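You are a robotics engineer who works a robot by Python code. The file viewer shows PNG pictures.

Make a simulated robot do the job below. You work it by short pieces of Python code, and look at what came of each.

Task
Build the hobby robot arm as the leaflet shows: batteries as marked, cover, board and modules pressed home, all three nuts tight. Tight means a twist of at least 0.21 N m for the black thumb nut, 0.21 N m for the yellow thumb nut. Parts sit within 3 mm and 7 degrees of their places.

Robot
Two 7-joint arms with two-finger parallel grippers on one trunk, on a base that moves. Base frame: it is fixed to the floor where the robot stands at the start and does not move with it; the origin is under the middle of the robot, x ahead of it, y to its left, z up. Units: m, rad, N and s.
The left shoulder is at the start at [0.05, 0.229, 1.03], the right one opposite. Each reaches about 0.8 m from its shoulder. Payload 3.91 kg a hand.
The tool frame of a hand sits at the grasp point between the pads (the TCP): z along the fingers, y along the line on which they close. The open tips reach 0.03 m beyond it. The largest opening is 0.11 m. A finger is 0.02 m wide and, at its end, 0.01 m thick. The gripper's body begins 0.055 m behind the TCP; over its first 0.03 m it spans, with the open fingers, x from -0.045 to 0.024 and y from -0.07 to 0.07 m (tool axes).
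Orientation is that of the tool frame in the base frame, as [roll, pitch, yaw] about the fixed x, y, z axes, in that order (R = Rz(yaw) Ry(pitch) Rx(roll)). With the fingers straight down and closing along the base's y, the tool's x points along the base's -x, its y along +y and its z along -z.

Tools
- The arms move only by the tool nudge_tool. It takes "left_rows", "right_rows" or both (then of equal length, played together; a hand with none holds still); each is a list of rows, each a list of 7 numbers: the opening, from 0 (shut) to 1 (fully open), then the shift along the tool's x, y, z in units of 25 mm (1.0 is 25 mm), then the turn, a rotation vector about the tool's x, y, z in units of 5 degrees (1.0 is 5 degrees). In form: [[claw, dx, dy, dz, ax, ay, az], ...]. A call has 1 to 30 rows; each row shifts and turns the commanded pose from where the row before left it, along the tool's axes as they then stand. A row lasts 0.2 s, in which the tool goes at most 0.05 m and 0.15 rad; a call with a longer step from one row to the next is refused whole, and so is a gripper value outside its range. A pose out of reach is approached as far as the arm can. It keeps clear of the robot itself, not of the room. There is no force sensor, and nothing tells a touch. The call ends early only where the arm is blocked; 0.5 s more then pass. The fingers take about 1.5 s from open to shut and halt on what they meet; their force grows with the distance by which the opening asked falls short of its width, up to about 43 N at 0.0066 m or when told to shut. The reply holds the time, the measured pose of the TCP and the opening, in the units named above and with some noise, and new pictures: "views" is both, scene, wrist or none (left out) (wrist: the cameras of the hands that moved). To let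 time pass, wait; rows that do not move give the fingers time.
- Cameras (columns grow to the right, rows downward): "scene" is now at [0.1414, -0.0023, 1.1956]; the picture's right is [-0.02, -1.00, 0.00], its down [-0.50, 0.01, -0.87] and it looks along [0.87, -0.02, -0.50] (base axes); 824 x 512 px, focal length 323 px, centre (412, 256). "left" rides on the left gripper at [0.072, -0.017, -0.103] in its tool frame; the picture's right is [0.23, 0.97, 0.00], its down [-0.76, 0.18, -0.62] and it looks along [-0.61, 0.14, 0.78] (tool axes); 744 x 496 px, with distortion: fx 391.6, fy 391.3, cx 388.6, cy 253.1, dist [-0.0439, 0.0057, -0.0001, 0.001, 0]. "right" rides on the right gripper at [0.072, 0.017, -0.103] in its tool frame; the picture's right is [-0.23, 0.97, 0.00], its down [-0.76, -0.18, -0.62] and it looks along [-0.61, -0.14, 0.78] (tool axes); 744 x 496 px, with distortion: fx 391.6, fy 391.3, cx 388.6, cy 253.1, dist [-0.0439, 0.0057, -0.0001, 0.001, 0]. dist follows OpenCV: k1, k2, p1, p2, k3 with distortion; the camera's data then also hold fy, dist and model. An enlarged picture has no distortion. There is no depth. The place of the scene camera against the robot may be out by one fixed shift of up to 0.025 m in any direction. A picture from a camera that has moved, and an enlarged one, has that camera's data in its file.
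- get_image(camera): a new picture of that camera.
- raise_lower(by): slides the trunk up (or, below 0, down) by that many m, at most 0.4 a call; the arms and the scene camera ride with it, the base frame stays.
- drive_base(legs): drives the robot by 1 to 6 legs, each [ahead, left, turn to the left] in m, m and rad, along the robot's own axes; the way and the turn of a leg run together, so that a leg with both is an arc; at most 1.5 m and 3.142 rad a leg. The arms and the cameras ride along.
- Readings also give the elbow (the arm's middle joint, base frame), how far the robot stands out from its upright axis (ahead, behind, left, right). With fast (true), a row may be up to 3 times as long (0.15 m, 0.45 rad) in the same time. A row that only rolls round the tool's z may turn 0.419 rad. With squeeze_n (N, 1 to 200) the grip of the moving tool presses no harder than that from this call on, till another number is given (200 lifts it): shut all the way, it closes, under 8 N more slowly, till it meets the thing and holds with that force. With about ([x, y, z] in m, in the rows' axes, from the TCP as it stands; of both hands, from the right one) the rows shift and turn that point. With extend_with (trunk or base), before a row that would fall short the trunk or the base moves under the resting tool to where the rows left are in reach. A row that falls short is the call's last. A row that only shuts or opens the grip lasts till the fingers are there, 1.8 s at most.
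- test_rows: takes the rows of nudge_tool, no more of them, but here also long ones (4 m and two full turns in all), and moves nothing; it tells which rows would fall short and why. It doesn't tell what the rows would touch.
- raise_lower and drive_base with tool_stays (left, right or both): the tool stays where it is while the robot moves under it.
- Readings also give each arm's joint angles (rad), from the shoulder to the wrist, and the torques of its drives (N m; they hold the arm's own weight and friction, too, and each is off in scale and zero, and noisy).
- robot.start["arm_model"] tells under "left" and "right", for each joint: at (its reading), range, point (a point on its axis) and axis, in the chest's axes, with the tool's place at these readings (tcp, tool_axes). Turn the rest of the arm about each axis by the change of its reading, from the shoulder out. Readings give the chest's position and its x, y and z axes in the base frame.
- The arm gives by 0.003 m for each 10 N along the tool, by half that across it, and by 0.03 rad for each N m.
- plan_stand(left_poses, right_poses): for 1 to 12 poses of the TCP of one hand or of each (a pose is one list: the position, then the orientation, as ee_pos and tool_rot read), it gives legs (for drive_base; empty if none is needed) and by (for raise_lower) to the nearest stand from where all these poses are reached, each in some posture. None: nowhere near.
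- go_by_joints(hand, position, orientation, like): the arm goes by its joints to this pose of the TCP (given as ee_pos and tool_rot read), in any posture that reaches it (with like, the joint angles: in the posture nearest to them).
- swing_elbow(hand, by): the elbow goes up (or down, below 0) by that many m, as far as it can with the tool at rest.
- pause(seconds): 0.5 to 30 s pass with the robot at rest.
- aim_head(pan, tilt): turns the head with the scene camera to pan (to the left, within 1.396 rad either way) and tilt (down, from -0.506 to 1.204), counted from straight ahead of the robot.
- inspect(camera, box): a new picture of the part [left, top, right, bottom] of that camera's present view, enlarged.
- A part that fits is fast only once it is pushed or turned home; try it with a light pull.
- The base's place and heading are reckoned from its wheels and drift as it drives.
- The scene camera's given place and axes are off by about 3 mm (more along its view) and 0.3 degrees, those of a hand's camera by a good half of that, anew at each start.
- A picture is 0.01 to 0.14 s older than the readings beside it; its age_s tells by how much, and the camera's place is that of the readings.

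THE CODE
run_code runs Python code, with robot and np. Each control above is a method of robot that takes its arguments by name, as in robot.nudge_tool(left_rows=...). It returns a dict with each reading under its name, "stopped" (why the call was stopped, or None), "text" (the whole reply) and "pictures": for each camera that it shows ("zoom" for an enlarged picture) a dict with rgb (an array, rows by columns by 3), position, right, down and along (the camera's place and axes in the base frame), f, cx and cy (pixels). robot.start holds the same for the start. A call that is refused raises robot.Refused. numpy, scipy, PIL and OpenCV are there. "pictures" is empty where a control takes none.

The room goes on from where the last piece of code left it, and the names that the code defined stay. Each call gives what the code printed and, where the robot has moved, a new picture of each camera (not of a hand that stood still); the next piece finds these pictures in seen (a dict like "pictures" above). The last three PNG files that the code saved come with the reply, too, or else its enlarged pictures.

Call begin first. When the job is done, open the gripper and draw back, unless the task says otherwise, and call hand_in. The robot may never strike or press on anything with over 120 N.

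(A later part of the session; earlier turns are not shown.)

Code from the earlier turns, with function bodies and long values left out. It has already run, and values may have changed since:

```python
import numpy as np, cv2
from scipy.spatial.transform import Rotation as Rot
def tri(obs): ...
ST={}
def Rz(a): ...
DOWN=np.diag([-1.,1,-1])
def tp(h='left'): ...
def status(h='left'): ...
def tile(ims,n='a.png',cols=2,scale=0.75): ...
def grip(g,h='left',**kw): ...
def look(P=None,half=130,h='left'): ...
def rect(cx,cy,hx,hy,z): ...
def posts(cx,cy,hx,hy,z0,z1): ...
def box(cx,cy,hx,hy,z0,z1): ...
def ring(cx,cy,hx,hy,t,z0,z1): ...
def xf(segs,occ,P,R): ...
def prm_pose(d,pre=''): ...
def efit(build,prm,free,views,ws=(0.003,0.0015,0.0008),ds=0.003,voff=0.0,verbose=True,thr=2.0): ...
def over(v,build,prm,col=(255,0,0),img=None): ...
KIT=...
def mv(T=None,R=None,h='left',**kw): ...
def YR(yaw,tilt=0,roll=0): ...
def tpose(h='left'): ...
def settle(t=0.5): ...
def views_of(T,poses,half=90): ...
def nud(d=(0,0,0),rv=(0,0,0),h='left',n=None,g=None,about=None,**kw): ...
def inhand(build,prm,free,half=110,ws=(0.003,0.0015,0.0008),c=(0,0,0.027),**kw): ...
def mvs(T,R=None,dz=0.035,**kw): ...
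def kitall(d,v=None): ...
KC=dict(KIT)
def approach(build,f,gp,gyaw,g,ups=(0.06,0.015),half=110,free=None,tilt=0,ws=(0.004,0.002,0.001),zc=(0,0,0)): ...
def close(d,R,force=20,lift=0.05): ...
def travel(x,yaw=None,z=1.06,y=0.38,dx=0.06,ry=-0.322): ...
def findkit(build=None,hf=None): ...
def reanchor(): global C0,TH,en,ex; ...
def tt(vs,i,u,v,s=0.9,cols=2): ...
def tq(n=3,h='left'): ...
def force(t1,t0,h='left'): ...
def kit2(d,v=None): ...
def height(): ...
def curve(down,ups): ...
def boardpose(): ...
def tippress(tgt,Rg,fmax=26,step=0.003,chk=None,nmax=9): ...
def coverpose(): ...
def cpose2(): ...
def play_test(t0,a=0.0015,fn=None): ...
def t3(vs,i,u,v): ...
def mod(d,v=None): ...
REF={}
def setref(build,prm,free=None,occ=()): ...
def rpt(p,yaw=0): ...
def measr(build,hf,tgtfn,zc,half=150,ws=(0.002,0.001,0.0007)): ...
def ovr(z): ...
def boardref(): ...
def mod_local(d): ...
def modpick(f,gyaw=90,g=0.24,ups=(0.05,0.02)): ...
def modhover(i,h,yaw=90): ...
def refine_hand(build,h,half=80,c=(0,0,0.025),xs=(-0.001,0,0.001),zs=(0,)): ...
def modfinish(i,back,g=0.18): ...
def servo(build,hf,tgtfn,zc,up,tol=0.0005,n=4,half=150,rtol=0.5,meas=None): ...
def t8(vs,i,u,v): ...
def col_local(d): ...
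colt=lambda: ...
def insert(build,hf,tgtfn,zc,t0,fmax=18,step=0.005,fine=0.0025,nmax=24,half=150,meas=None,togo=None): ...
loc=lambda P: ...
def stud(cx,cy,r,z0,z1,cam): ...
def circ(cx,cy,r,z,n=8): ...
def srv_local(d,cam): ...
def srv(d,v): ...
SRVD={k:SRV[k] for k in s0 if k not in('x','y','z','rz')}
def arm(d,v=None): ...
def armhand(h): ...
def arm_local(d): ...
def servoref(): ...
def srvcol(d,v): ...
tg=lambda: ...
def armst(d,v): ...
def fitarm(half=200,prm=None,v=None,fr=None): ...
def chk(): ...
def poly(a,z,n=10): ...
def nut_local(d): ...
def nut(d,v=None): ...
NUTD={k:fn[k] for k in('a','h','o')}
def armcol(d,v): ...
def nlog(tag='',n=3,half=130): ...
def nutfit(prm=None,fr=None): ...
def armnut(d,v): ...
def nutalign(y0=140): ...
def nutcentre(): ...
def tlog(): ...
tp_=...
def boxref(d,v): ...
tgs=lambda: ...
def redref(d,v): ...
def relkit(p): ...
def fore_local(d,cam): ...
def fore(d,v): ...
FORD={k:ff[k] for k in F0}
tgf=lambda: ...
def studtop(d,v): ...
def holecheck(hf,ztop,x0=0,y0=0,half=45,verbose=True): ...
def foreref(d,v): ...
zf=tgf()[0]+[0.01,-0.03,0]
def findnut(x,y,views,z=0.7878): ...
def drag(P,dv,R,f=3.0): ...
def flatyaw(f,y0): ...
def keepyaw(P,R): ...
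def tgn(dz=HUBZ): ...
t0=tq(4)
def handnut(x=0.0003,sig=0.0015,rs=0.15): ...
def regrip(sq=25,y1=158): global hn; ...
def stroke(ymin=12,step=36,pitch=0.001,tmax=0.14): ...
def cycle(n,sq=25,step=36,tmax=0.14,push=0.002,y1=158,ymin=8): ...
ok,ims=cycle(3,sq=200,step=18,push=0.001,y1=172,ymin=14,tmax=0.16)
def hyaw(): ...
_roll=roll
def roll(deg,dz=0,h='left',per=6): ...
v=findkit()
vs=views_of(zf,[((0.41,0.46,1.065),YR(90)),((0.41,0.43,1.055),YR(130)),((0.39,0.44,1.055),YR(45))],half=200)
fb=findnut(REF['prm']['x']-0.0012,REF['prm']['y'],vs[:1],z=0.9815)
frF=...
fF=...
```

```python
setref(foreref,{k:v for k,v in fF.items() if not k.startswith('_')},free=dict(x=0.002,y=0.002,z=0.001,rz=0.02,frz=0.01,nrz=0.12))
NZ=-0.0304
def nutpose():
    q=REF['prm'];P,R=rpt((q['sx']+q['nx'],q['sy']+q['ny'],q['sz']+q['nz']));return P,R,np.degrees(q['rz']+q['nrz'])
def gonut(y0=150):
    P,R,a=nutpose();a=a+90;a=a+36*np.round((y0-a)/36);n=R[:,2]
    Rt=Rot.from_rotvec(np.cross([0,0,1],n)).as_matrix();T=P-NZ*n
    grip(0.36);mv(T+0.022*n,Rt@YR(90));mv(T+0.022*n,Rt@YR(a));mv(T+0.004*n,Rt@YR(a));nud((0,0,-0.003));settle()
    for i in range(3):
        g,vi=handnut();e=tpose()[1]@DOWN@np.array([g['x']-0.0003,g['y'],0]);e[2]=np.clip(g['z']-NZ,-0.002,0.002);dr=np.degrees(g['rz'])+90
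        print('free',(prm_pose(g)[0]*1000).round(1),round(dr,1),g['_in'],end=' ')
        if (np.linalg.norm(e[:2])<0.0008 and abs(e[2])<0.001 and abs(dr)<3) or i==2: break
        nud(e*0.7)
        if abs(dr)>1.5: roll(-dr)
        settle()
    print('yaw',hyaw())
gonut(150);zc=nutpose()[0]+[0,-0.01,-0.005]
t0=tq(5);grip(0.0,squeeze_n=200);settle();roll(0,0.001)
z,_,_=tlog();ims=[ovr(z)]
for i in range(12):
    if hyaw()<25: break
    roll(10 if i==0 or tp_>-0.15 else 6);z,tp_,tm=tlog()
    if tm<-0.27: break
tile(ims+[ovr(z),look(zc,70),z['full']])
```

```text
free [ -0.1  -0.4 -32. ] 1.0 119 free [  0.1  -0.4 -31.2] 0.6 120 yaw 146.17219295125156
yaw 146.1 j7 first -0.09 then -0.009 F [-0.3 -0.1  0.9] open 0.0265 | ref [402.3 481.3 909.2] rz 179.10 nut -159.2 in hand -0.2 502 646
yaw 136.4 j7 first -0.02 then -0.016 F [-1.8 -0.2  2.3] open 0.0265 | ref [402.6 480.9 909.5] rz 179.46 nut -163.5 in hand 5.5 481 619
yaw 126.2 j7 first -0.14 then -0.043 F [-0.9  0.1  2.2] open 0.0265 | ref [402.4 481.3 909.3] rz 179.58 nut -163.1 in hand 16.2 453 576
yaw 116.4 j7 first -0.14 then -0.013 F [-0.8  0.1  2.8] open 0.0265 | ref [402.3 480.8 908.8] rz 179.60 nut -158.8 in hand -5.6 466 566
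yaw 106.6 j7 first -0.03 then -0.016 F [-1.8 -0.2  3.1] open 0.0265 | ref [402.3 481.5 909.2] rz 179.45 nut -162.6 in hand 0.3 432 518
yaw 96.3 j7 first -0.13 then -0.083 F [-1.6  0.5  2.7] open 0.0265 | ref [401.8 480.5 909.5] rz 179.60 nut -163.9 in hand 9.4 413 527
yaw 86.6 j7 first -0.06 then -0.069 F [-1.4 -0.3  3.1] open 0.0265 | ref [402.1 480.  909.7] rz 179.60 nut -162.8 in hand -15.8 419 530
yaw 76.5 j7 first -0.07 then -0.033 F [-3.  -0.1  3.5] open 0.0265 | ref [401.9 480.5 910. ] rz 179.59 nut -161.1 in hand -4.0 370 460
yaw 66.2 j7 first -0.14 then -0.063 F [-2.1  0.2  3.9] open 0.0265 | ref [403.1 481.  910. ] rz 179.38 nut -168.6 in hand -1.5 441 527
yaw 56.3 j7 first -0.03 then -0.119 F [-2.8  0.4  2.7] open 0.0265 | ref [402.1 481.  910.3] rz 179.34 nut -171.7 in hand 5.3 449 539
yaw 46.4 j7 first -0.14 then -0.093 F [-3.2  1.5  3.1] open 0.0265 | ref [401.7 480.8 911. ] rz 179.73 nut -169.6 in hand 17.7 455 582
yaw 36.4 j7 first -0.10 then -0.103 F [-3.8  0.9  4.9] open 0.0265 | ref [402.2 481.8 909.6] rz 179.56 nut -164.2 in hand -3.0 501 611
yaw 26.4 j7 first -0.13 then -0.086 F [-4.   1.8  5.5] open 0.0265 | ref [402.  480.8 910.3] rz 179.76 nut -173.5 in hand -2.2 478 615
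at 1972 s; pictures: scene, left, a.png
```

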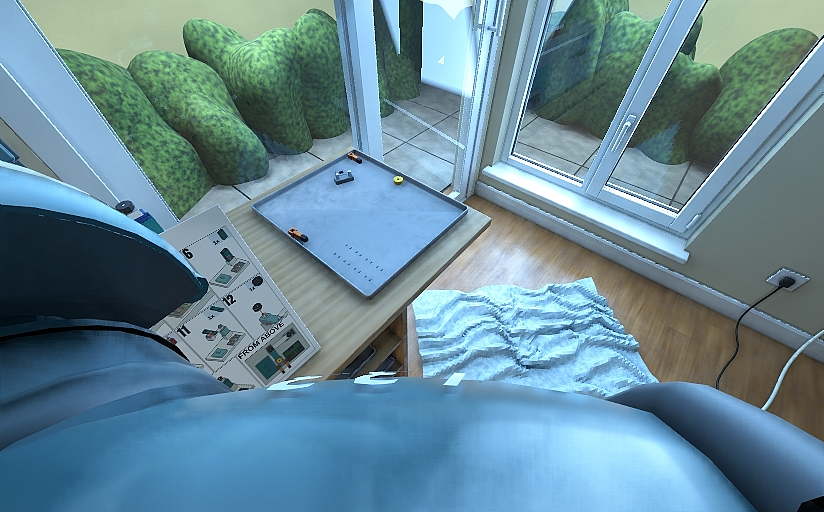

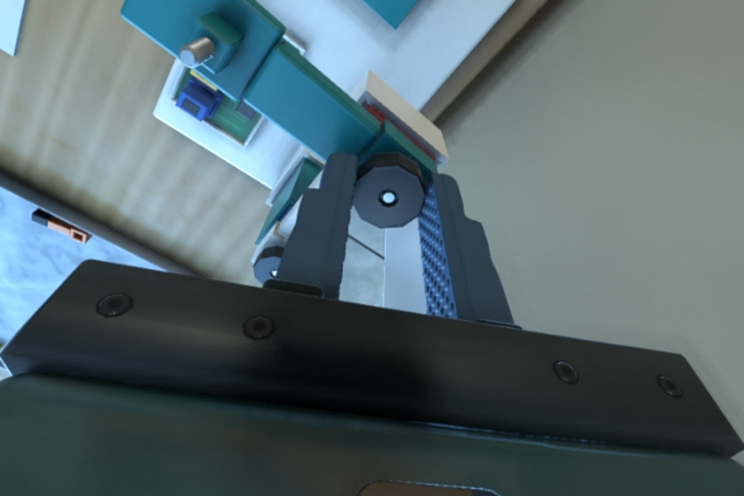

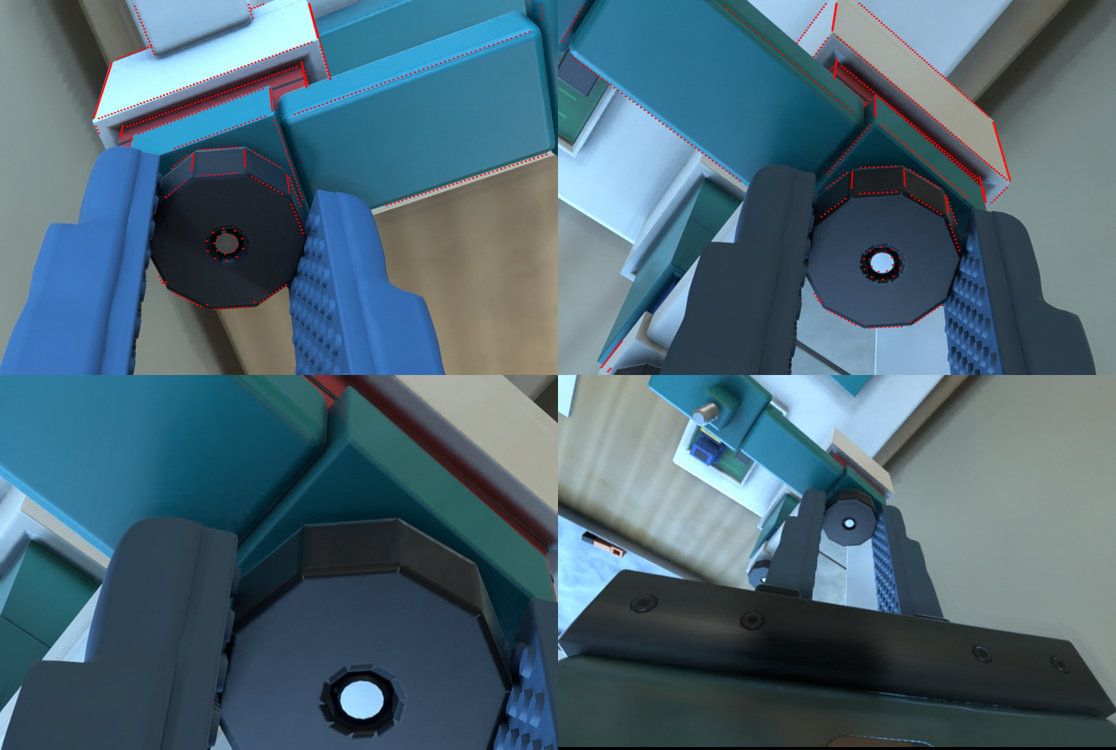

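```python
def tlog():
    t1=ST['left_joint torques'][6]-t0[6];t=tq(3);g,vi=handnut(sig=0.001);lag=np.degrees(g['rz'])+90
    q=REF['prm'];q[NRZ]=np.radians(hyaw()-90+lag)-q['rz']
    z=look(zc,150);f=efit(REF['build'],q,REF['free'],[z,z['full']],ws=(0.002,0.001,0.0007),verbose=False,ds=0.002);q.update({k:f[k] for k in REF['free']})
    print('yaw %.1f j7 first %.2f then %.3f'%(hyaw(),t1,t[6]-t0[6]),'F',force(t,t0).round(1),'lag %.1f'%lag,'| ref',(prm_pose(f)[0]*1000).round(1),' '.join('%s %.2f'%(k,np.degrees(f[k])) for k in REF['free'] if k.endswith('rz') and k!=NRZ),f['_in'],f['_n'])
    return z,min(t1,t[6]-t0[6]),t[6]-t0[6],lag
NRZ='nrz';REF['free']=dict(x=0.002,y=0.002,z=0.001,rz=0.02,frz=0.02,nrz=0.03)
roll(0,-0.002);regrip(200,y1=166);roll(0,0.001);tb=tq(3);print(tb-t0)
def tighten(goal=0.28,ymin=22):
    tp_=0;z=None;hist=[]
    while hyaw()>ymin:
        roll(10 if tp_>-0.3 else 6);z,tp_,tm,lag=tlog();hist.append(tm)
        if np.mean(hist[-2:])<-goal or lag>10: return True,z
    return False,z
ok,z=tighten();print(ok)
tile([ovr(z),look(nutpose()[0],70),z['full']])
```

```text
free [ -0.6  -0.5 -31.7] -0.9 118 free [  0.1   0.2 -31.6] -1.0 118 free [  0.9  -0.4 -30.9] -0.6 119 held [  0.7  -0.2 -30.6] opening 0.0251 yaw 170.1
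[-0.1567 -0.262  -0.0773  0.1867  0.0687  0.0147 -0.0427]
yaw 160.4 j7 first -0.12 then -0.093 F [0.  0.3 0.2] lag -2.2 | ref [403.3 482.  911. ] rz 179.66 frz -2.38 538 659
yaw 150.6 j7 first -0.20 then -0.106 F [-1.6  0.7  2.2] lag 0.6 | ref [403.3 481.6 910.2] rz 179.74 frz -2.70 513 674
yaw 140.6 j7 first -0.24 then -0.109 F [-0.6  0.4  2.6] lag 0.5 | ref [402.8 481.6 910.6] rz 179.34 frz -2.75 508 662
yaw 130.5 j7 first -0.22 then -0.129 F [-2.  -0.1  3.7] lag 0.6 | ref [403.  481.8 910.1] rz 179.32 frz -2.80 486 619
yaw 120.6 j7 first -0.28 then -0.173 F [-2.1  0.3  3.8] lag 0.9 | ref [403.  482.  909.7] rz 179.29 frz -2.98 504 618
yaw 110.5 j7 first -0.24 then -0.199 F [-2.5  0.7  3.7] lag 0.5 | ref [402.8 482.2 909.6] rz 179.30 frz -3.33 468 585
yaw 100.7 j7 first -0.38 then -0.246 F [-3.   1.3  4.3] lag 0.2 | ref [402.8 481.8 909.5] rz 179.09 frz -3.27 449 560
yaw 94.5 j7 first -0.30 then -0.213 F [-3.2  1.1  4.1] lag 0.0 | ref [402.8 481.1 909.6] rz 178.87 frz -3.40 456 555
yaw 84.4 j7 first -0.35 then -0.173 F [-3.6  1.8  5. ] lag -0.1 | ref [403.3 480.7 909.8] rz 178.99 frz -3.87 409 538
yaw 78.6 j7 first -0.32 then -0.226 F [-4.2  0.8  5.1] lag -0.3 | ref [403.6 481.2 910. ] rz 178.82 frz -3.64 401 489
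yaw 72.7 j7 first -0.34 then -0.229 F [-3.7  1.4  4.8] lag 0.0 | ref [403.  481.7 910.6] rz 178.80 frz -3.76 380 456
yaw 66.5 j7 first -0.37 then -0.259 F [-4.7  1.7  5.9] lag -0.1 | ref [402.5 482.6 911.1] rz 178.66 frz -4.07 357 453
yaw 60.8 j7 first -0.39 then -0.259 F [-5.   2.   5.3] lag -1.3 | ref [402.8 481.7 910.6] rz 178.58 frz -4.86 414 559
yaw 54.7 j7 first -0.36 then -0.289 F [-4.5  1.8  4.8] lag -1.4 | ref [402.4 482.  910.8] rz 178.53 frz -4.69 434 543
yaw 48.8 j7 first -0.44 then -0.283 F [-5.2  2.4  5.5] lag -1.1 | ref [403.2 482.1 910.6] rz 178.48 frz -5.43 461 557
True
at 2014 s; pictures: scene, left, a.png
```

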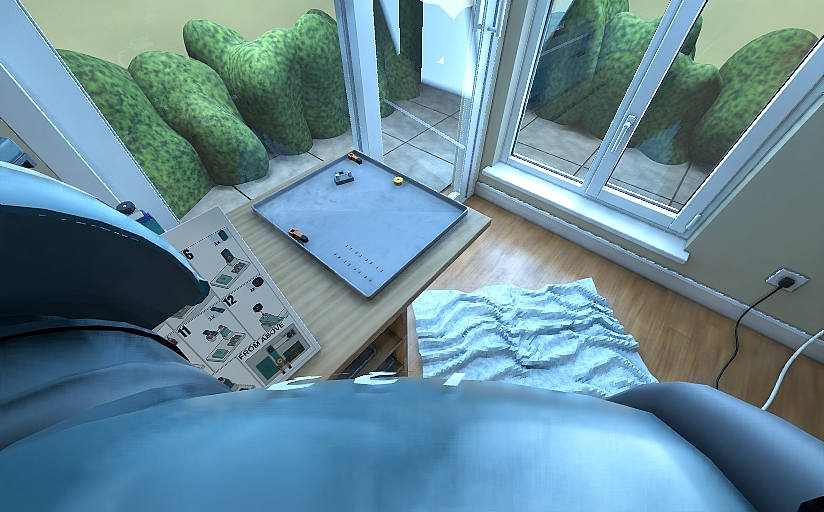

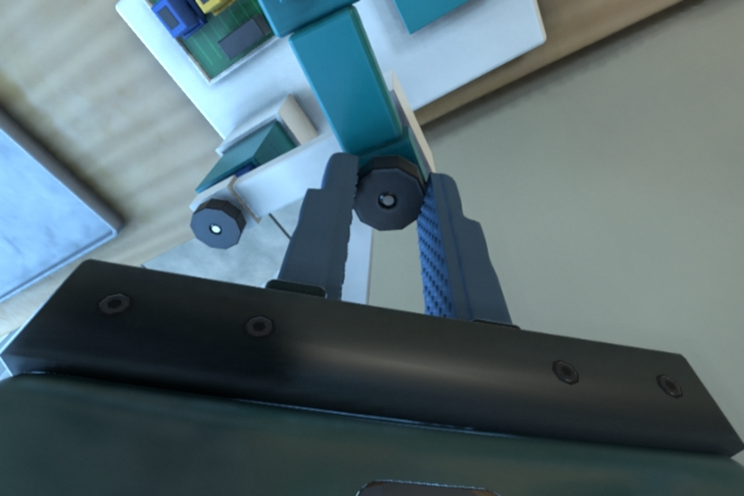

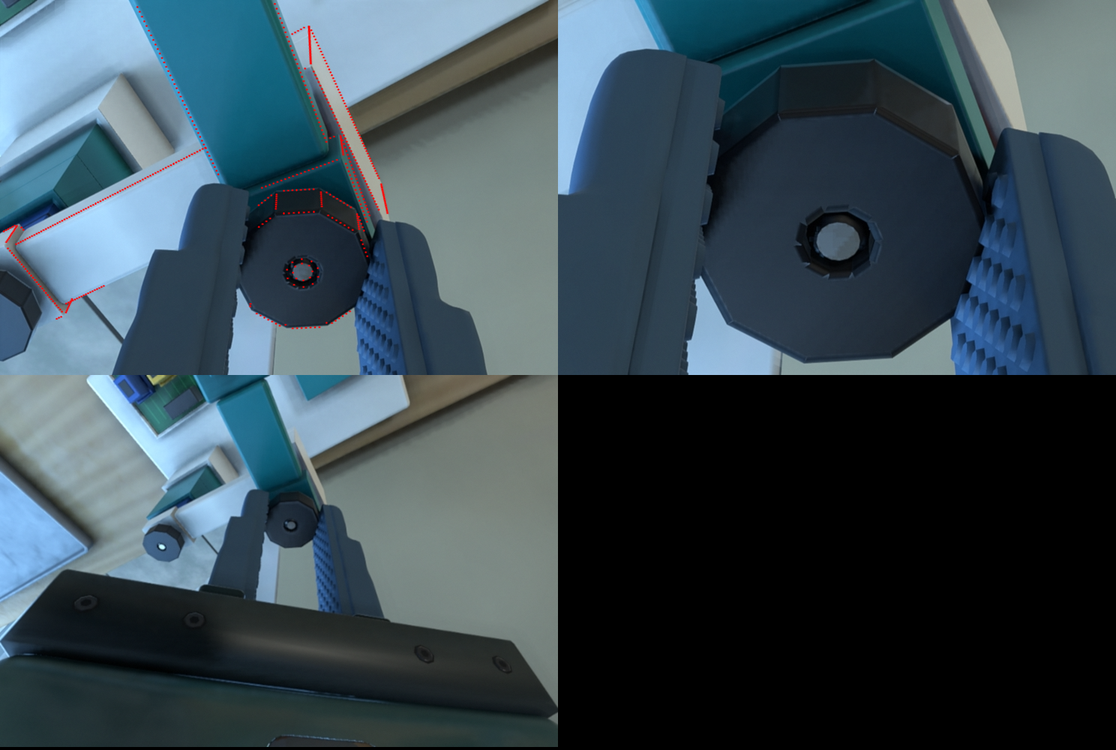

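```python
for i in range(3):
    roll(6);z,tp_,tm,lag=tlog()
    if np.degrees(REF['prm']['frz'])<-7.5: break
print(tq(5)[6]-t0[6])
roll(-3);z,_,_,_=tlog();roll(-2);z,_,_,_=tlog()
nud((0,0,0.001));grip(0.36);settle();nud((0,0,0.028),n=2);settle()
roll(-30)
for i in range(3):
    roll(6);a=ST['left_joint torques'][6]-t0[6];print('free first %.2f then %.3f'%(a,tq(4)[6]-t0[6]))
grip(0.7)
vs=views_of(zf,[((0.41,0.46,1.065),YR(90)),((0.42,0.45,1.06),YR(130)),((0.39,0.45,1.06),YR(45))],half=200)
fb=findnut(REF['prm']['x']-0.0012,REF['prm']['y'],vs[:1],z=0.981)
fF=efit(foreref,dict(REF['prm'],frz=np.radians(-2),srz=np.radians(-1.5),nrz=fb['rz']-REF['prm']['rz']),frF,vs,ws=(0.004,0.003,0.002,0.001,0.0006),ds=0.002,voff=0.0007)
tile([over(w,foreref,fF) for w in fF['_views']])
```

```text
yaw 42.8 j7 first -0.50 then -0.313 F [-5.6  2.4  5.9] lag -1.6 | ref [403.4 482.3 910.4] rz 178.39 frz -4.63 464 572
yaw 36.7 j7 first -0.50 then -0.333 F [-5.3  2.2  6. ] lag -1.6 | ref [402.3 482.9 910.4] rz 178.28 frz -4.61 493 607
yaw 31.0 j7 first -0.49 then -0.349 F [-4.9  2.7  5.6] lag -1.7 | ref [402.4 481.6 910. ] rz 178.43 frz -5.46 508 615
-0.22599999999999998
yaw 32.9 j7 first 0.05 then 0.004 F [-4.3  1.1  6.2] lag -2.5 | ref [402.5 480.6 911. ] rz 179.19 frz -6.07 423 606
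yaw 35.1 j7 first 0.14 then 0.054 F [-4.  -0.1  6.4] lag -3.2 | ref [402.2 480.2 911.5] rz 179.62 frz -5.58 425 610
free first -0.10 then -0.006
free first -0.08 then -0.011
free first -0.04 then -0.026
nut [400.9 481.8 980.8] 15.5 119 128
fit 1251/1488 med 0.13 | x=402.66(0.40) y=481.52(0.42) z=910.80(0.46) rz=178.99(0.07) ry=1.47(0.11) rx=-0.08(0.19) sx=-0.21(0.14) sy=0.05(0.18) sz=9.66(0.30) srz=-0.95(0.50) fx=0.09(0.13) fy=-0.02(0.15) fz=0.21(0.31) frx=0.28(0.25) fry=-0.66(0.24) frz=-2.78(0.09) nx=-0.03(0.13) ny=-0.03(0.16) nz=61.12(0.31) nrz=-164.03(0.53)
at 2047 s; pictures: scene, left, a.png
```

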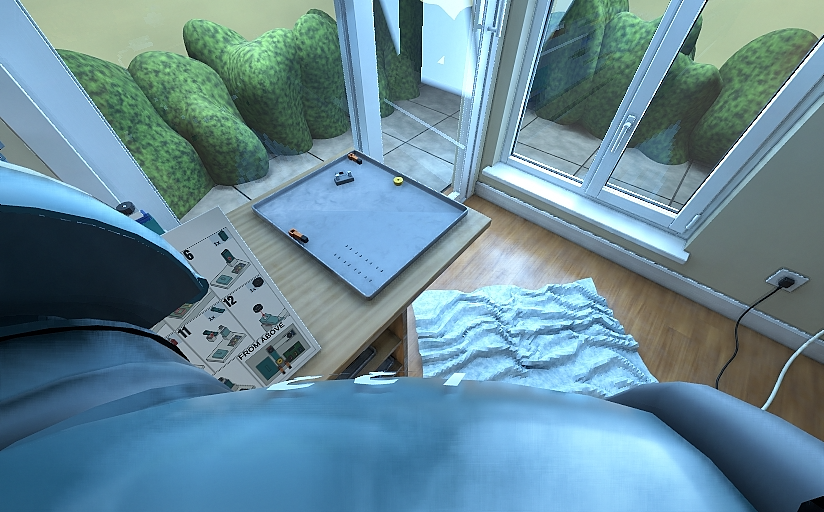

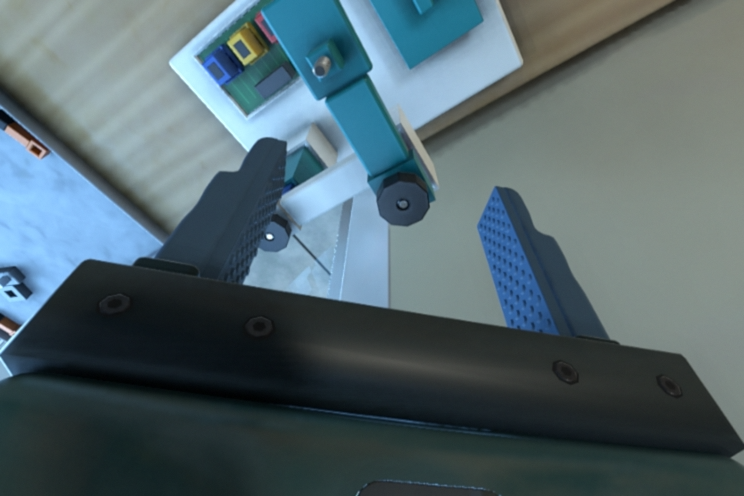

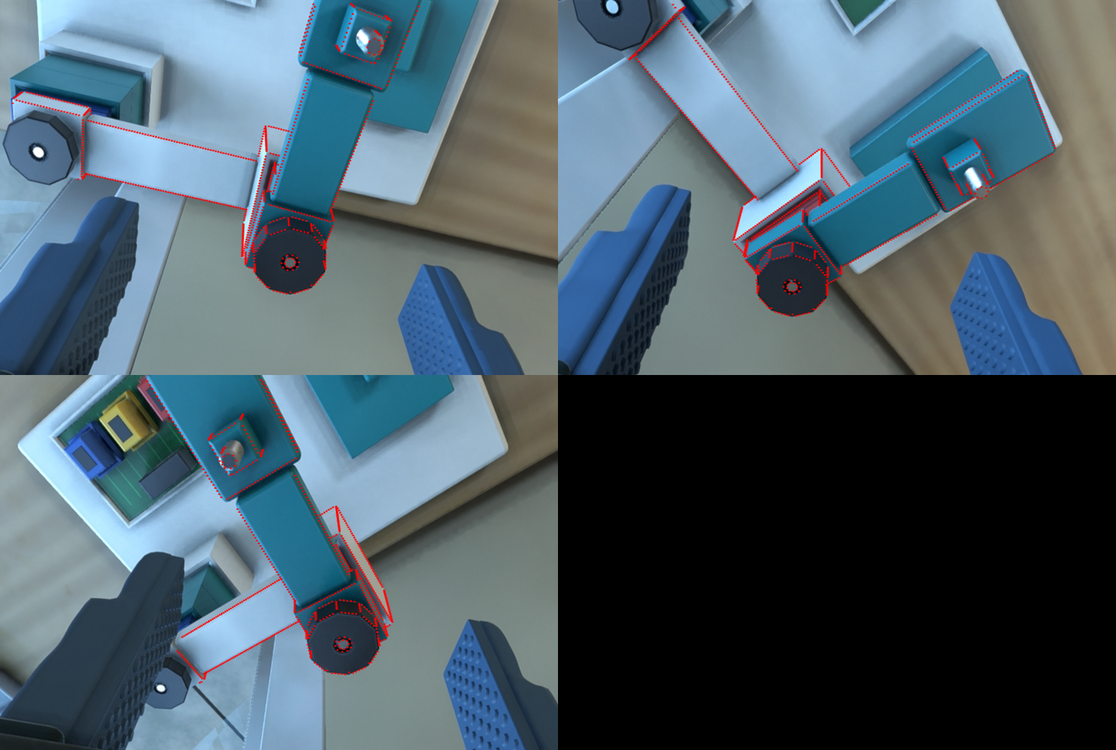

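```python
KC['extra']=KC['extra']+[box(KIT['sx']-0.1038,KIT['sy'],0.016,0.016,0.17,0.192)]
mvs((0.45,0.42,1.075),YR(90));grip(0.6);v=findkit();reanchor()
FREL=relkit(fF)
travel(0.88,yaw=90,z=1.08,y=0.40)
GB=np.array([0.968,0.408,0.795])
mvs((0.96,0.40,0.97),YR(90))
vs=views_of(GB,[((0.968,0.425,0.91),YR(90)),((0.95,0.40,0.88),YR(40)),((0.985,0.40,0.88),YR(140)),((0.965,0.385,0.87),YR(90))],half=130)
status();tile(vs,scale=0.9)
```

```text
fit 153/205 med 0.16 | x=424.26(0.06) y=434.33(0.12) z=804.31(0.24) rz=0.71(0.06)
robot at [ 0.4046 -0.3128  0.    ] 0.20756831400490305
travel q [0.646, 2.073, -1.073, 1.436, 2.025, -1.297, 0.777]
drive None dt 3.2 [ 0.8852 -0.3282  0.    ] 0.19856831400490305
left T [0.9639 0.3841 0.8699] yaw 90.25 z [-0.0016 -0.001  -1.    ] open 0.0658 q [0.501, 1.712, -1.339, 1.285, 2.025, -0.838, 0.787] clear (array([0.3  , 0.299, 0.412]), array([0.818, 0.208, 1.254])) chest 1.2301
at 2068 s; pictures: scene, right, left, a.png
```

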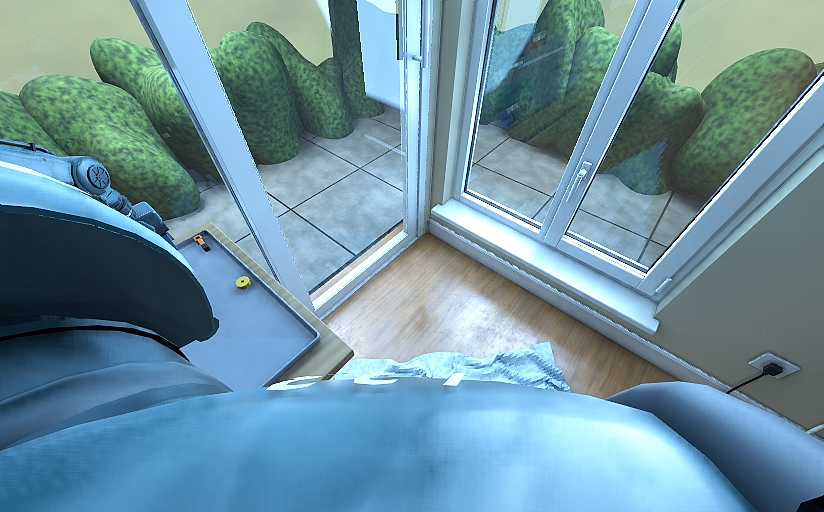

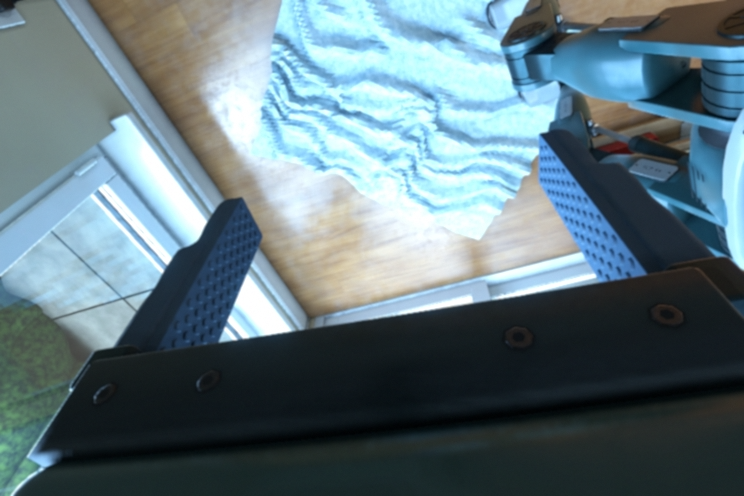

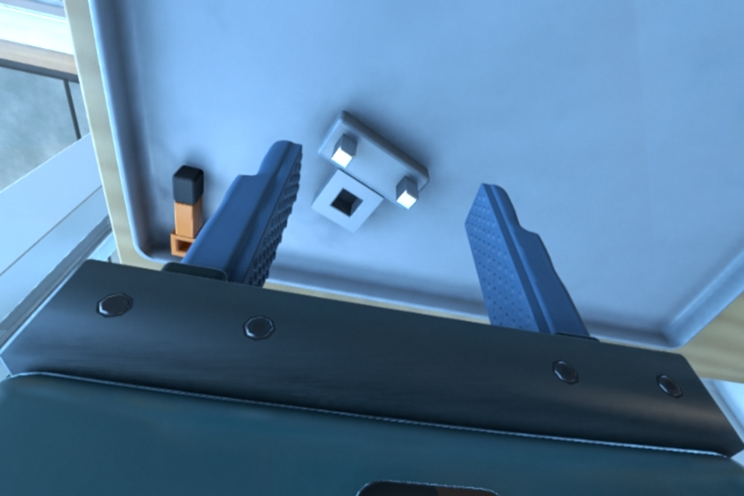

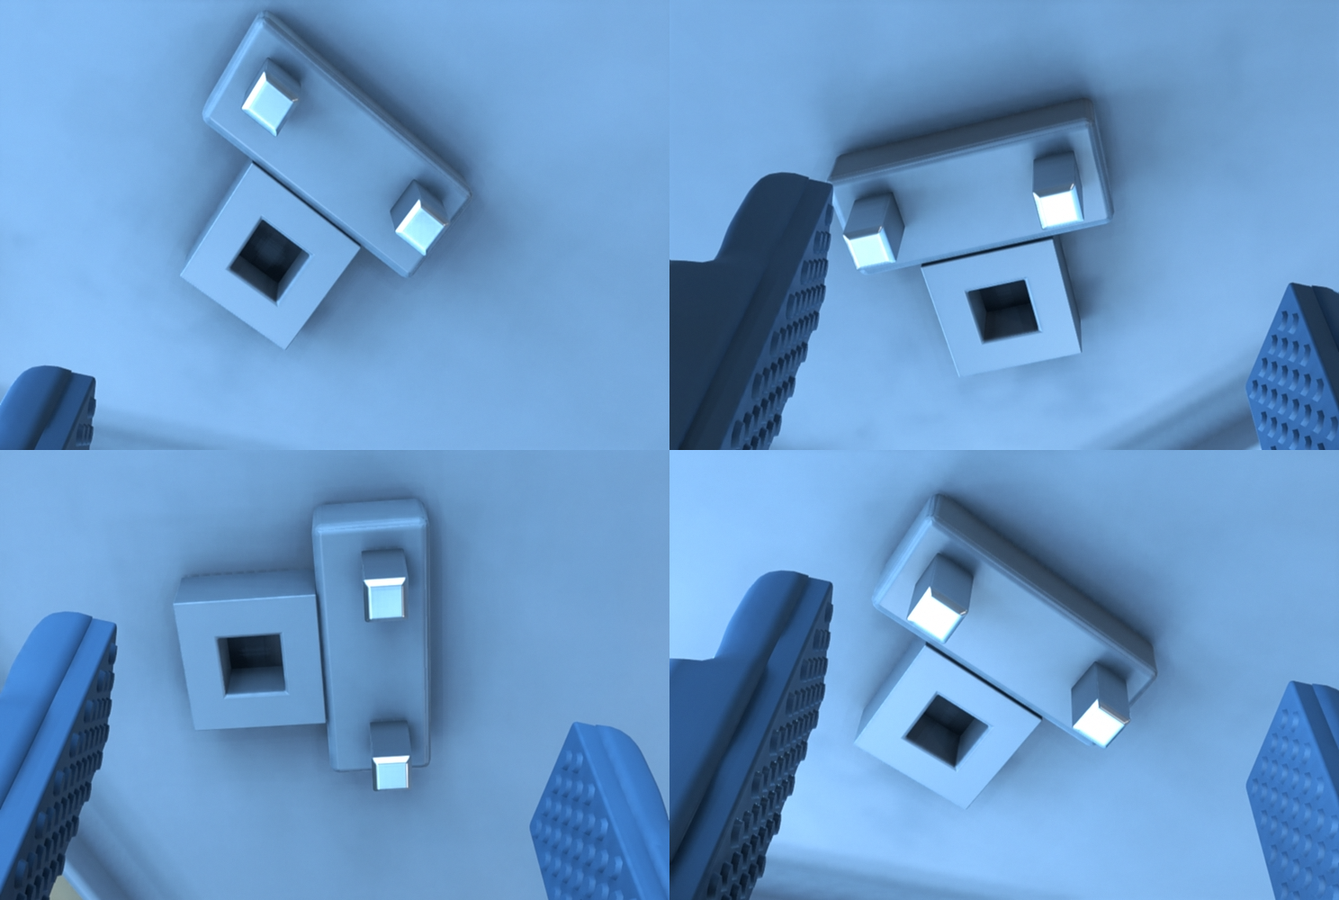

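```python
pts=dict(
 hubA=[tt(vs,0,181,274),tt(vs,1,958,376),tt(vs,2,174,603),tt(vs,3,855,743)],
 hubB=[tt(vs,0,285,349),tt(vs,1,1081,352),tt(vs,2,193,729),tt(vs,3,965,808)],
 hubC=[tt(vs,0,360,246),tt(vs,1,1053,240),tt(vs,2,326,723),tt(vs,3,1042,719)],
 hubD=[tt(vs,0,252,162),tt(vs,1,921,266),tt(vs,2,317,594),tt(vs,3,925,645)],
 peg1=[tt(vs,0,269,105),tt(vs,1,870,249),tt(vs,2,386,601),tt(vs,3,936,617)],
 peg2=[tt(vs,0,420,227),tt(vs,1,1058,207),tt(vs,2,391,775),tt(vs,3,1101,724)],
 barA=[tt(vs,0,204,118),tt(vs,2,315,528),tt(vs,3,876,604)],
 barB=[tt(vs,0,263,17),tt(vs,1,829,180),tt(vs,2,425,523),tt(vs,3,934,515)],
 barC=[tt(vs,0,469,195),tt(vs,1,1093,121),tt(vs,2,428,765),tt(vs,3,1153,674)],
 barD=[tt(vs,0,407,276),tt(vs,1,1110,221),tt(vs,2,332,769)])
X={k:tri(o) for k,o in pts.items()}
hc=(X['hubA'][0]+X['hubB'][0]+X['hubC'][0]+X['hubD'][0])/4;an=np.arctan2(*((X['peg1'][0]+X['peg2'][0])/2-hc)[1::-1]);print(hc,np.degrees(an))
Y={k:Rz(-an)@(X[k][0]-[hc[0],hc[1],hc[2]-0.0131]) for k in X}
for k in X: print(k,(Y[k]*1000).round(1),X[k][1])
def gb_local(d):
    """origin: centre of the hub's underside; +x to the bar"""
    segs=rect(0,0,d['a'],d['a'],d['ah'])+rect(0,0,d['a'],d['a'],0.0003)+posts(0,0,d['a'],d['a'],0,d['ah'])+rect(0,0,d['o'],d['o'],d['ah'])
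    occ=ring(0,0,d['a'],d['a'],d['a']-d['o'],0,d['ah'])
    cx=(d['b0']+d['b1'])/2;hx=(d['b1']-d['b0'])/2
    segs+=rect(cx,0,hx-0.0004,d['bw']-0.0004,d['bh']-0.0004)+rect(cx,0,hx-0.0003,d['bw']-0.0003,0.0006);occ.append(box(cx,0,hx-0.0005,d['bw']-0.0005,0.0006,d['bh']-0.0005))
    for s in(-1,1):
        segs+=posts(d['px'],s*d['py'],d['p'],d['p'],d['bh']+0.001,d['pz']-0.0015)+rect(d['px'],s*d['py'],d['p'],d['p'],d['pz']-0.0012);occ.append(box(d['px'],s*d['py'],d['p'],d['p'],0.005,d['pz']-0.0012));occ.append(box(d['px'],s*d['py'],d['p']-0.001,d['p']-0.001,0.005,d['pz']))
    return segs,occ
def gbm(d,v=None): return xf(*gb_local(d),*prm_pose(d))
G0=dict(a=0.0139,ah=0.0131,o=0.00615,b0=0.014,b1=(Y['barB'][0]+Y['barC'][0])/2,bw=np.mean([abs(Y[k][1]) for k in('barA','barB','barC','barD')]),bh=np.mean([Y[k][2] for k in('barA','barB','barC','barD')]),px=Y['peg1'][0],py=abs(Y['peg1'][1]),p=0.004,pz=(Y['peg1'][2]+Y['peg2'][2])/2)
fr={k:0.001 for k in G0};fr.update(x=0.002,y=0.002,z=0.002,rz=0.02,ah=0.0002,a=0.0002,o=0.0002)
fg=efit(gbm,dict(G0,x=hc[0],y=hc[1],z=hc[2]-0.0131,rz=an),fr,vs,ws=(0.0015,0.001,0.0006),ds=0.0015,voff=0.0007)
GBD={k:fg[k] for k in G0}
tile([over(w,gbm,fg) for w in fg['_views']],scale=0.9)
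```

```text
[0.9789 0.4212 0.7975] -113.41168021774199
hubA [-13.6  13.8  13.2] [0.0002, 0.0005, 0.0006, 0.0012]
hubB [-14.1 -13.8  12.6] [0.0001, 0.0005, 0.0005, 0.001]
hubC [ 13.9 -13.8  13.5] [0.0004, 0.0005, 0.0004, 0.0011]
hubD [13.8 13.8 13.1] [0.0004, 0.0002, 0.0006, 0.0009]
peg1 [26.7 17.9 28.5] [0.0004, 0.0002, 0.0005, 0.0009]
peg2 [ 26.8 -17.9  28.6] [0.0006, 0.0003, 0.0003, 0.0011]
barA [14.2 25.4 10. ] [0.0006, 0.0006, 0.001]
barB [35.1 25.7 11.7] [0.0004, 0.0004, 0.0003, 0.001]
barC [ 34.9 -26.   12.3] [0.0005, 0.0004, 0.0004, 0.0006]
barD [ 14.4 -25.4  12.3] [0.0003, 0.0001, 0.0002]
fit 1199/1292 med 0.09 | a=13.87(0.07) ah=12.98(0.17) o=6.22(0.06) b0=13.80(0.10) b1=35.69(0.18) bw=25.77(0.13) bh=12.70(0.21) px=27.00(0.15) py=17.98(0.10) p=3.83(0.04) pz=28.69(0.28) x=979.05(0.35) y=421.31(0.49) z=784.54(0.94) rz=-113.42(0.07)
at 2068 s; pictures: a.png
```

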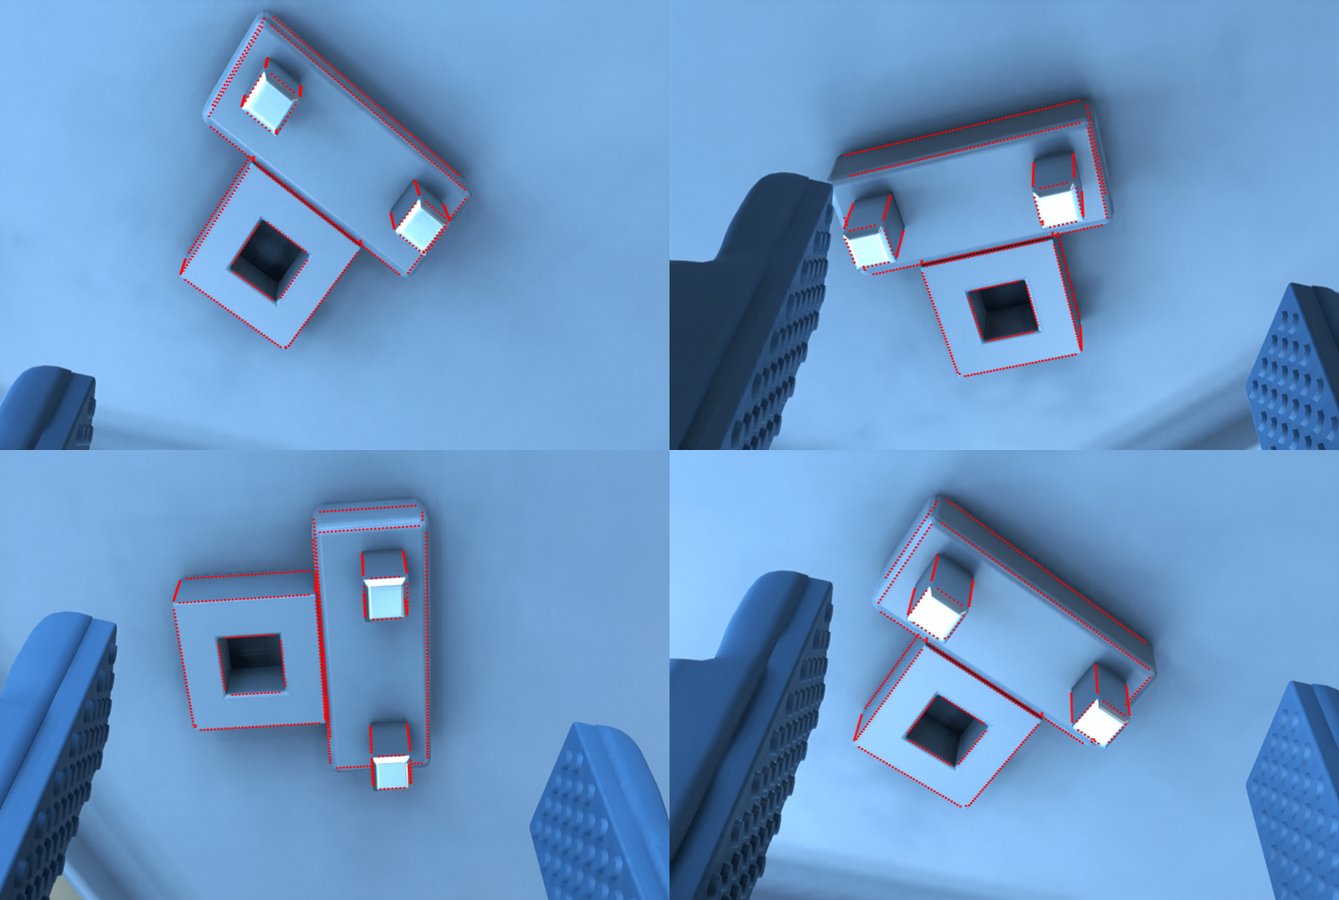

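```python
f0={k:v for k,v in fg.items() if not k.startswith('_')}
mv((0.975,0.41,0.875),YR(70))
f,d,R,ims=approach(gbm,f0,(-0.0005,0,0.0335),180,0.34,ups=(0.035,0.018),half=120,zc=(0.012,0,0.012))
print(d);status();assert np.linalg.norm(d[:2])<0.003
close(d,R,force=200,lift=0.06)
hg,vi=inhand(gbm,dict(GBD,x=-0.0005,y=0,z=-0.0335,rz=-np.pi),dict(x=0.0015,y=0.0005,z=0.0015,rz=0.02,rx=0.01,ry=0.02),half=140,ws=(0.002,0.001,0.0006),c=(0.014,0,0.02),ds=0.0015)
status();tile(ims+[over(vi,gbm,hg),look()])
```

```text
fit 142/149 med 0.11 | x=980.15(0.08) y=420.78(0.15) z=784.52(0.41) rz=-113.29(0.21)
fit 133/138 med 0.11 | x=979.45(0.08) y=420.74(0.16) z=784.09(0.38) rz=-113.20(0.22)
[ 0.     -0.0007 -0.0177]
left T [0.9788 0.4216 0.8357] yaw 66.87 z [ 0.0034  0.004  -1.    ] open 0.0368 q [0.518, 1.51, -1.307, 0.946, 2.058, -0.915, 0.225] clear (array([0.293, 0.293, 0.442]), array([0.849, 0.213, 1.2  ])) chest 1.2301
opening 0.0266 0.0266 [0.9792 0.4211 0.8786]
fit 240/248 med 0.10 | x=-0.50(0.14) y=-0.11(0.15) z=-32.87(0.27) rz=-180.19(0.19) rx=-0.04(0.33) ry=-0.85(0.29)
left T [0.9792 0.4211 0.8786] yaw 66.76 z [-0.0023 -0.0012 -1.    ] open 0.0266 q [0.539, 1.611, -1.262, 1.056, 2.012, -0.981, 0.279] clear (array([0.296, 0.296, 0.442]), array([0.834, 0.213, 1.228])) chest 1.2302
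at 2076 s; pictures: scene, left, a.png
```

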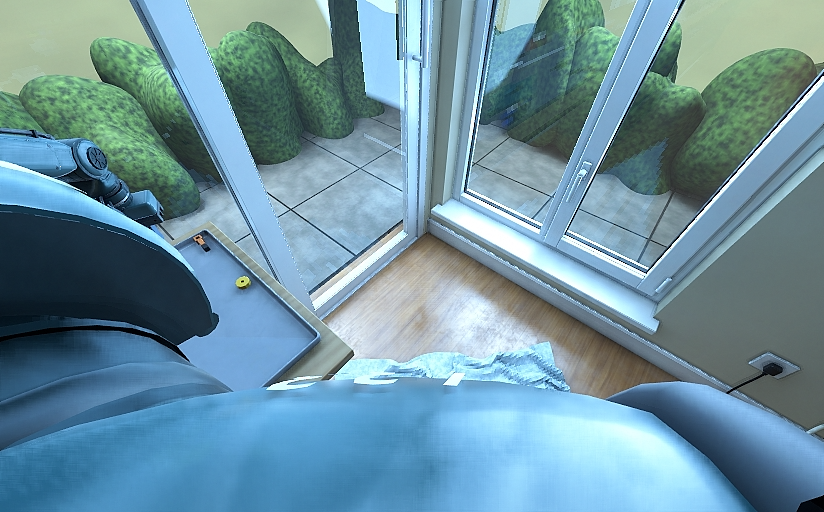

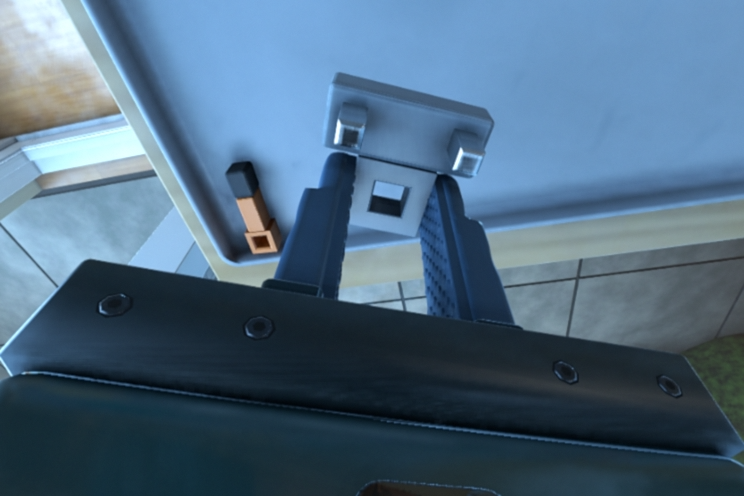

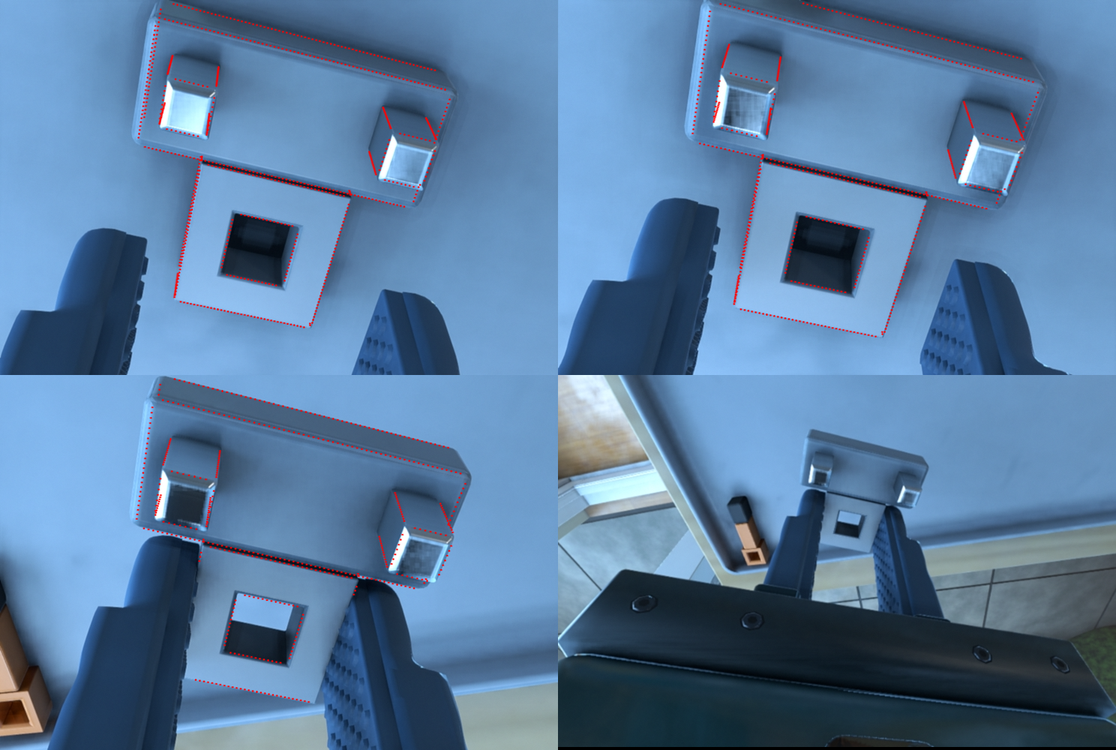

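```python
mvs((0.96,0.40,0.98),YR(90))
travel(0.40,yaw=90,z=1.09,y=0.40)
v=findkit(gbm,hg);reanchor()
def forepose(q):
    P,R=prm_pose(q);Ps=np.array([q['sx'],q['sy'],q['sz']]);Pf=Ps+[q['fx'],q['fy'],SRVD['h']+q['fz']];Rf=Rot.from_euler('xyz',[q['frx'],q['fry'],np.pi/2+q['frz']]).as_matrix()
    return P+R@Pf,R@Rf
def padref(d,v):
    """origin: on the forearm's pad, at the boss; +x away from the red servo"""
    P,R=prm_pose(d);o=np.array([-FORD['L'],0,-FORD['ph']]);cam=R.T@(v['position']-P)-o
    a,b=fore_local(FORD,cam);b=b+[box(0,0,0.0125,0.0125,0.013,0.028)]
    a,b=xf(a,b,o,np.eye(3))
    if 'gx' in d:
        Pg=np.array([d['gx'],d['gy'],d['gz']]);g,h=xf(*gb_local(GBD),Pg,Rot.from_euler('xyz',[d['grx'],d['gry'],d['grz']]).as_matrix());a=a+g;b=b+h
    if 'nz' in d:
        n,m=xf(*nut_local(NUTD),np.array([d['nx'],d['ny'],d['nz']]),Rz(d['nrz']));a=a+n;b=b+m+[box(0,0,0.006,0.006,d['nz']-0.003,d['nz']+0.008)]
    return xf(a,b,P,R)
Pf,Rf=forepose(fF);P=Pf+Rf@[FORD['L'],0,FORD['ph']];e=Rot.from_matrix(Rf).as_euler('xyz');print(P,np.degrees(e))
setref(padref,dict(x=P[0],y=P[1],z=P[2],rx=e[0],ry=e[1],rz=e[2]),free=dict(x=0.002,y=0.002,z=0.001,rz=0.01,rx=0.003,ry=0.003))
tgg=lambda: rpt((0,0,0.0003),0)
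zc=P+[0,0.005,0]
ims=[];vv=[]
for T,y in[((P[0]+0.045,P[1]+0.0,1.065),86),((P[0]-0.045,P[1]+0.0,1.065),86),((P[0],P[1]-0.03,1.08),86)]:
    mvs(T,YR(y));settle();z=measr(gbm,hg,tgg,zc,130)[0];ims.append(ovr(z));vv.append(z)
fP=efit(padref,REF['prm'],dict(x=0.002,y=0.002,z=0.002,rz=0.02,rx=0.01,ry=0.01),vv,voff=0.0006,ws=(0.002,0.001,0.0006),ds=0.0015)
status();tile(ims+[over(v,kitall,KC)])
```

```text
travel q [0.67, 2.046, -1.052, 1.353, 2.005, -1.361, 0.737]
drive None dt 2.9 [ 0.3981 -0.3239  0.    ] 0.20456831400490305
fit 212/256 med 0.16 | x=422.90(0.05) y=432.97(0.07) z=803.31(0.16) rz=0.91(0.04)
robot at [ 0.3987 -0.3231  0.    ] 0.20400408332084785
[0.3963 0.4068 0.9709] [  1.7497  -0.504  -93.806 ]
ref 153/190 [396.  407.4 971.8] -93.92 | to go [-46.34   0.2  -61.33] [ 0.  -1.8  0.2] | slip [-0.  -0.2 -0.1] [ 0.2 -0.1  0.1] (301/335)
ref 215/274 [395.8 406.6 972.4] -93.95 | to go [ 43.    -0.06 -58.85] [ 0.3 -1.9  0.2] | slip [-0.2 -0.1  0. ] [ 0.1 -0.2 -0. ] (267/294)
ref 60/73 [396.4 406.5 971.8] -94.08 | to go [  0.72  30.45 -74.7 ] [ 0.3 -1.8  0.5] | slip [-0.  -0.1 -0.1] [ 0.1 -0.   0.1] (320/354)
fit 298/338 med 0.11 | x=396.15(0.35) y=406.09(0.40) z=973.08(0.57) rz=-93.98(0.10) rx=1.23(0.24) ry=-0.48(0.24)
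left T [0.3947 0.3772 1.0793] yaw 85.75 z [-0.0027 -0.0018 -1.    ] open 0.0266 q [0.78, 2.224, -1.278, 1.534, 2.058, -1.246, 0.592] clear (array([0.294, 0.259, 0.172]), array([0.232, 0.14 , 1.357])) chest 1.2301
at 2088 s; pictures: scene, right, left, a.png
```

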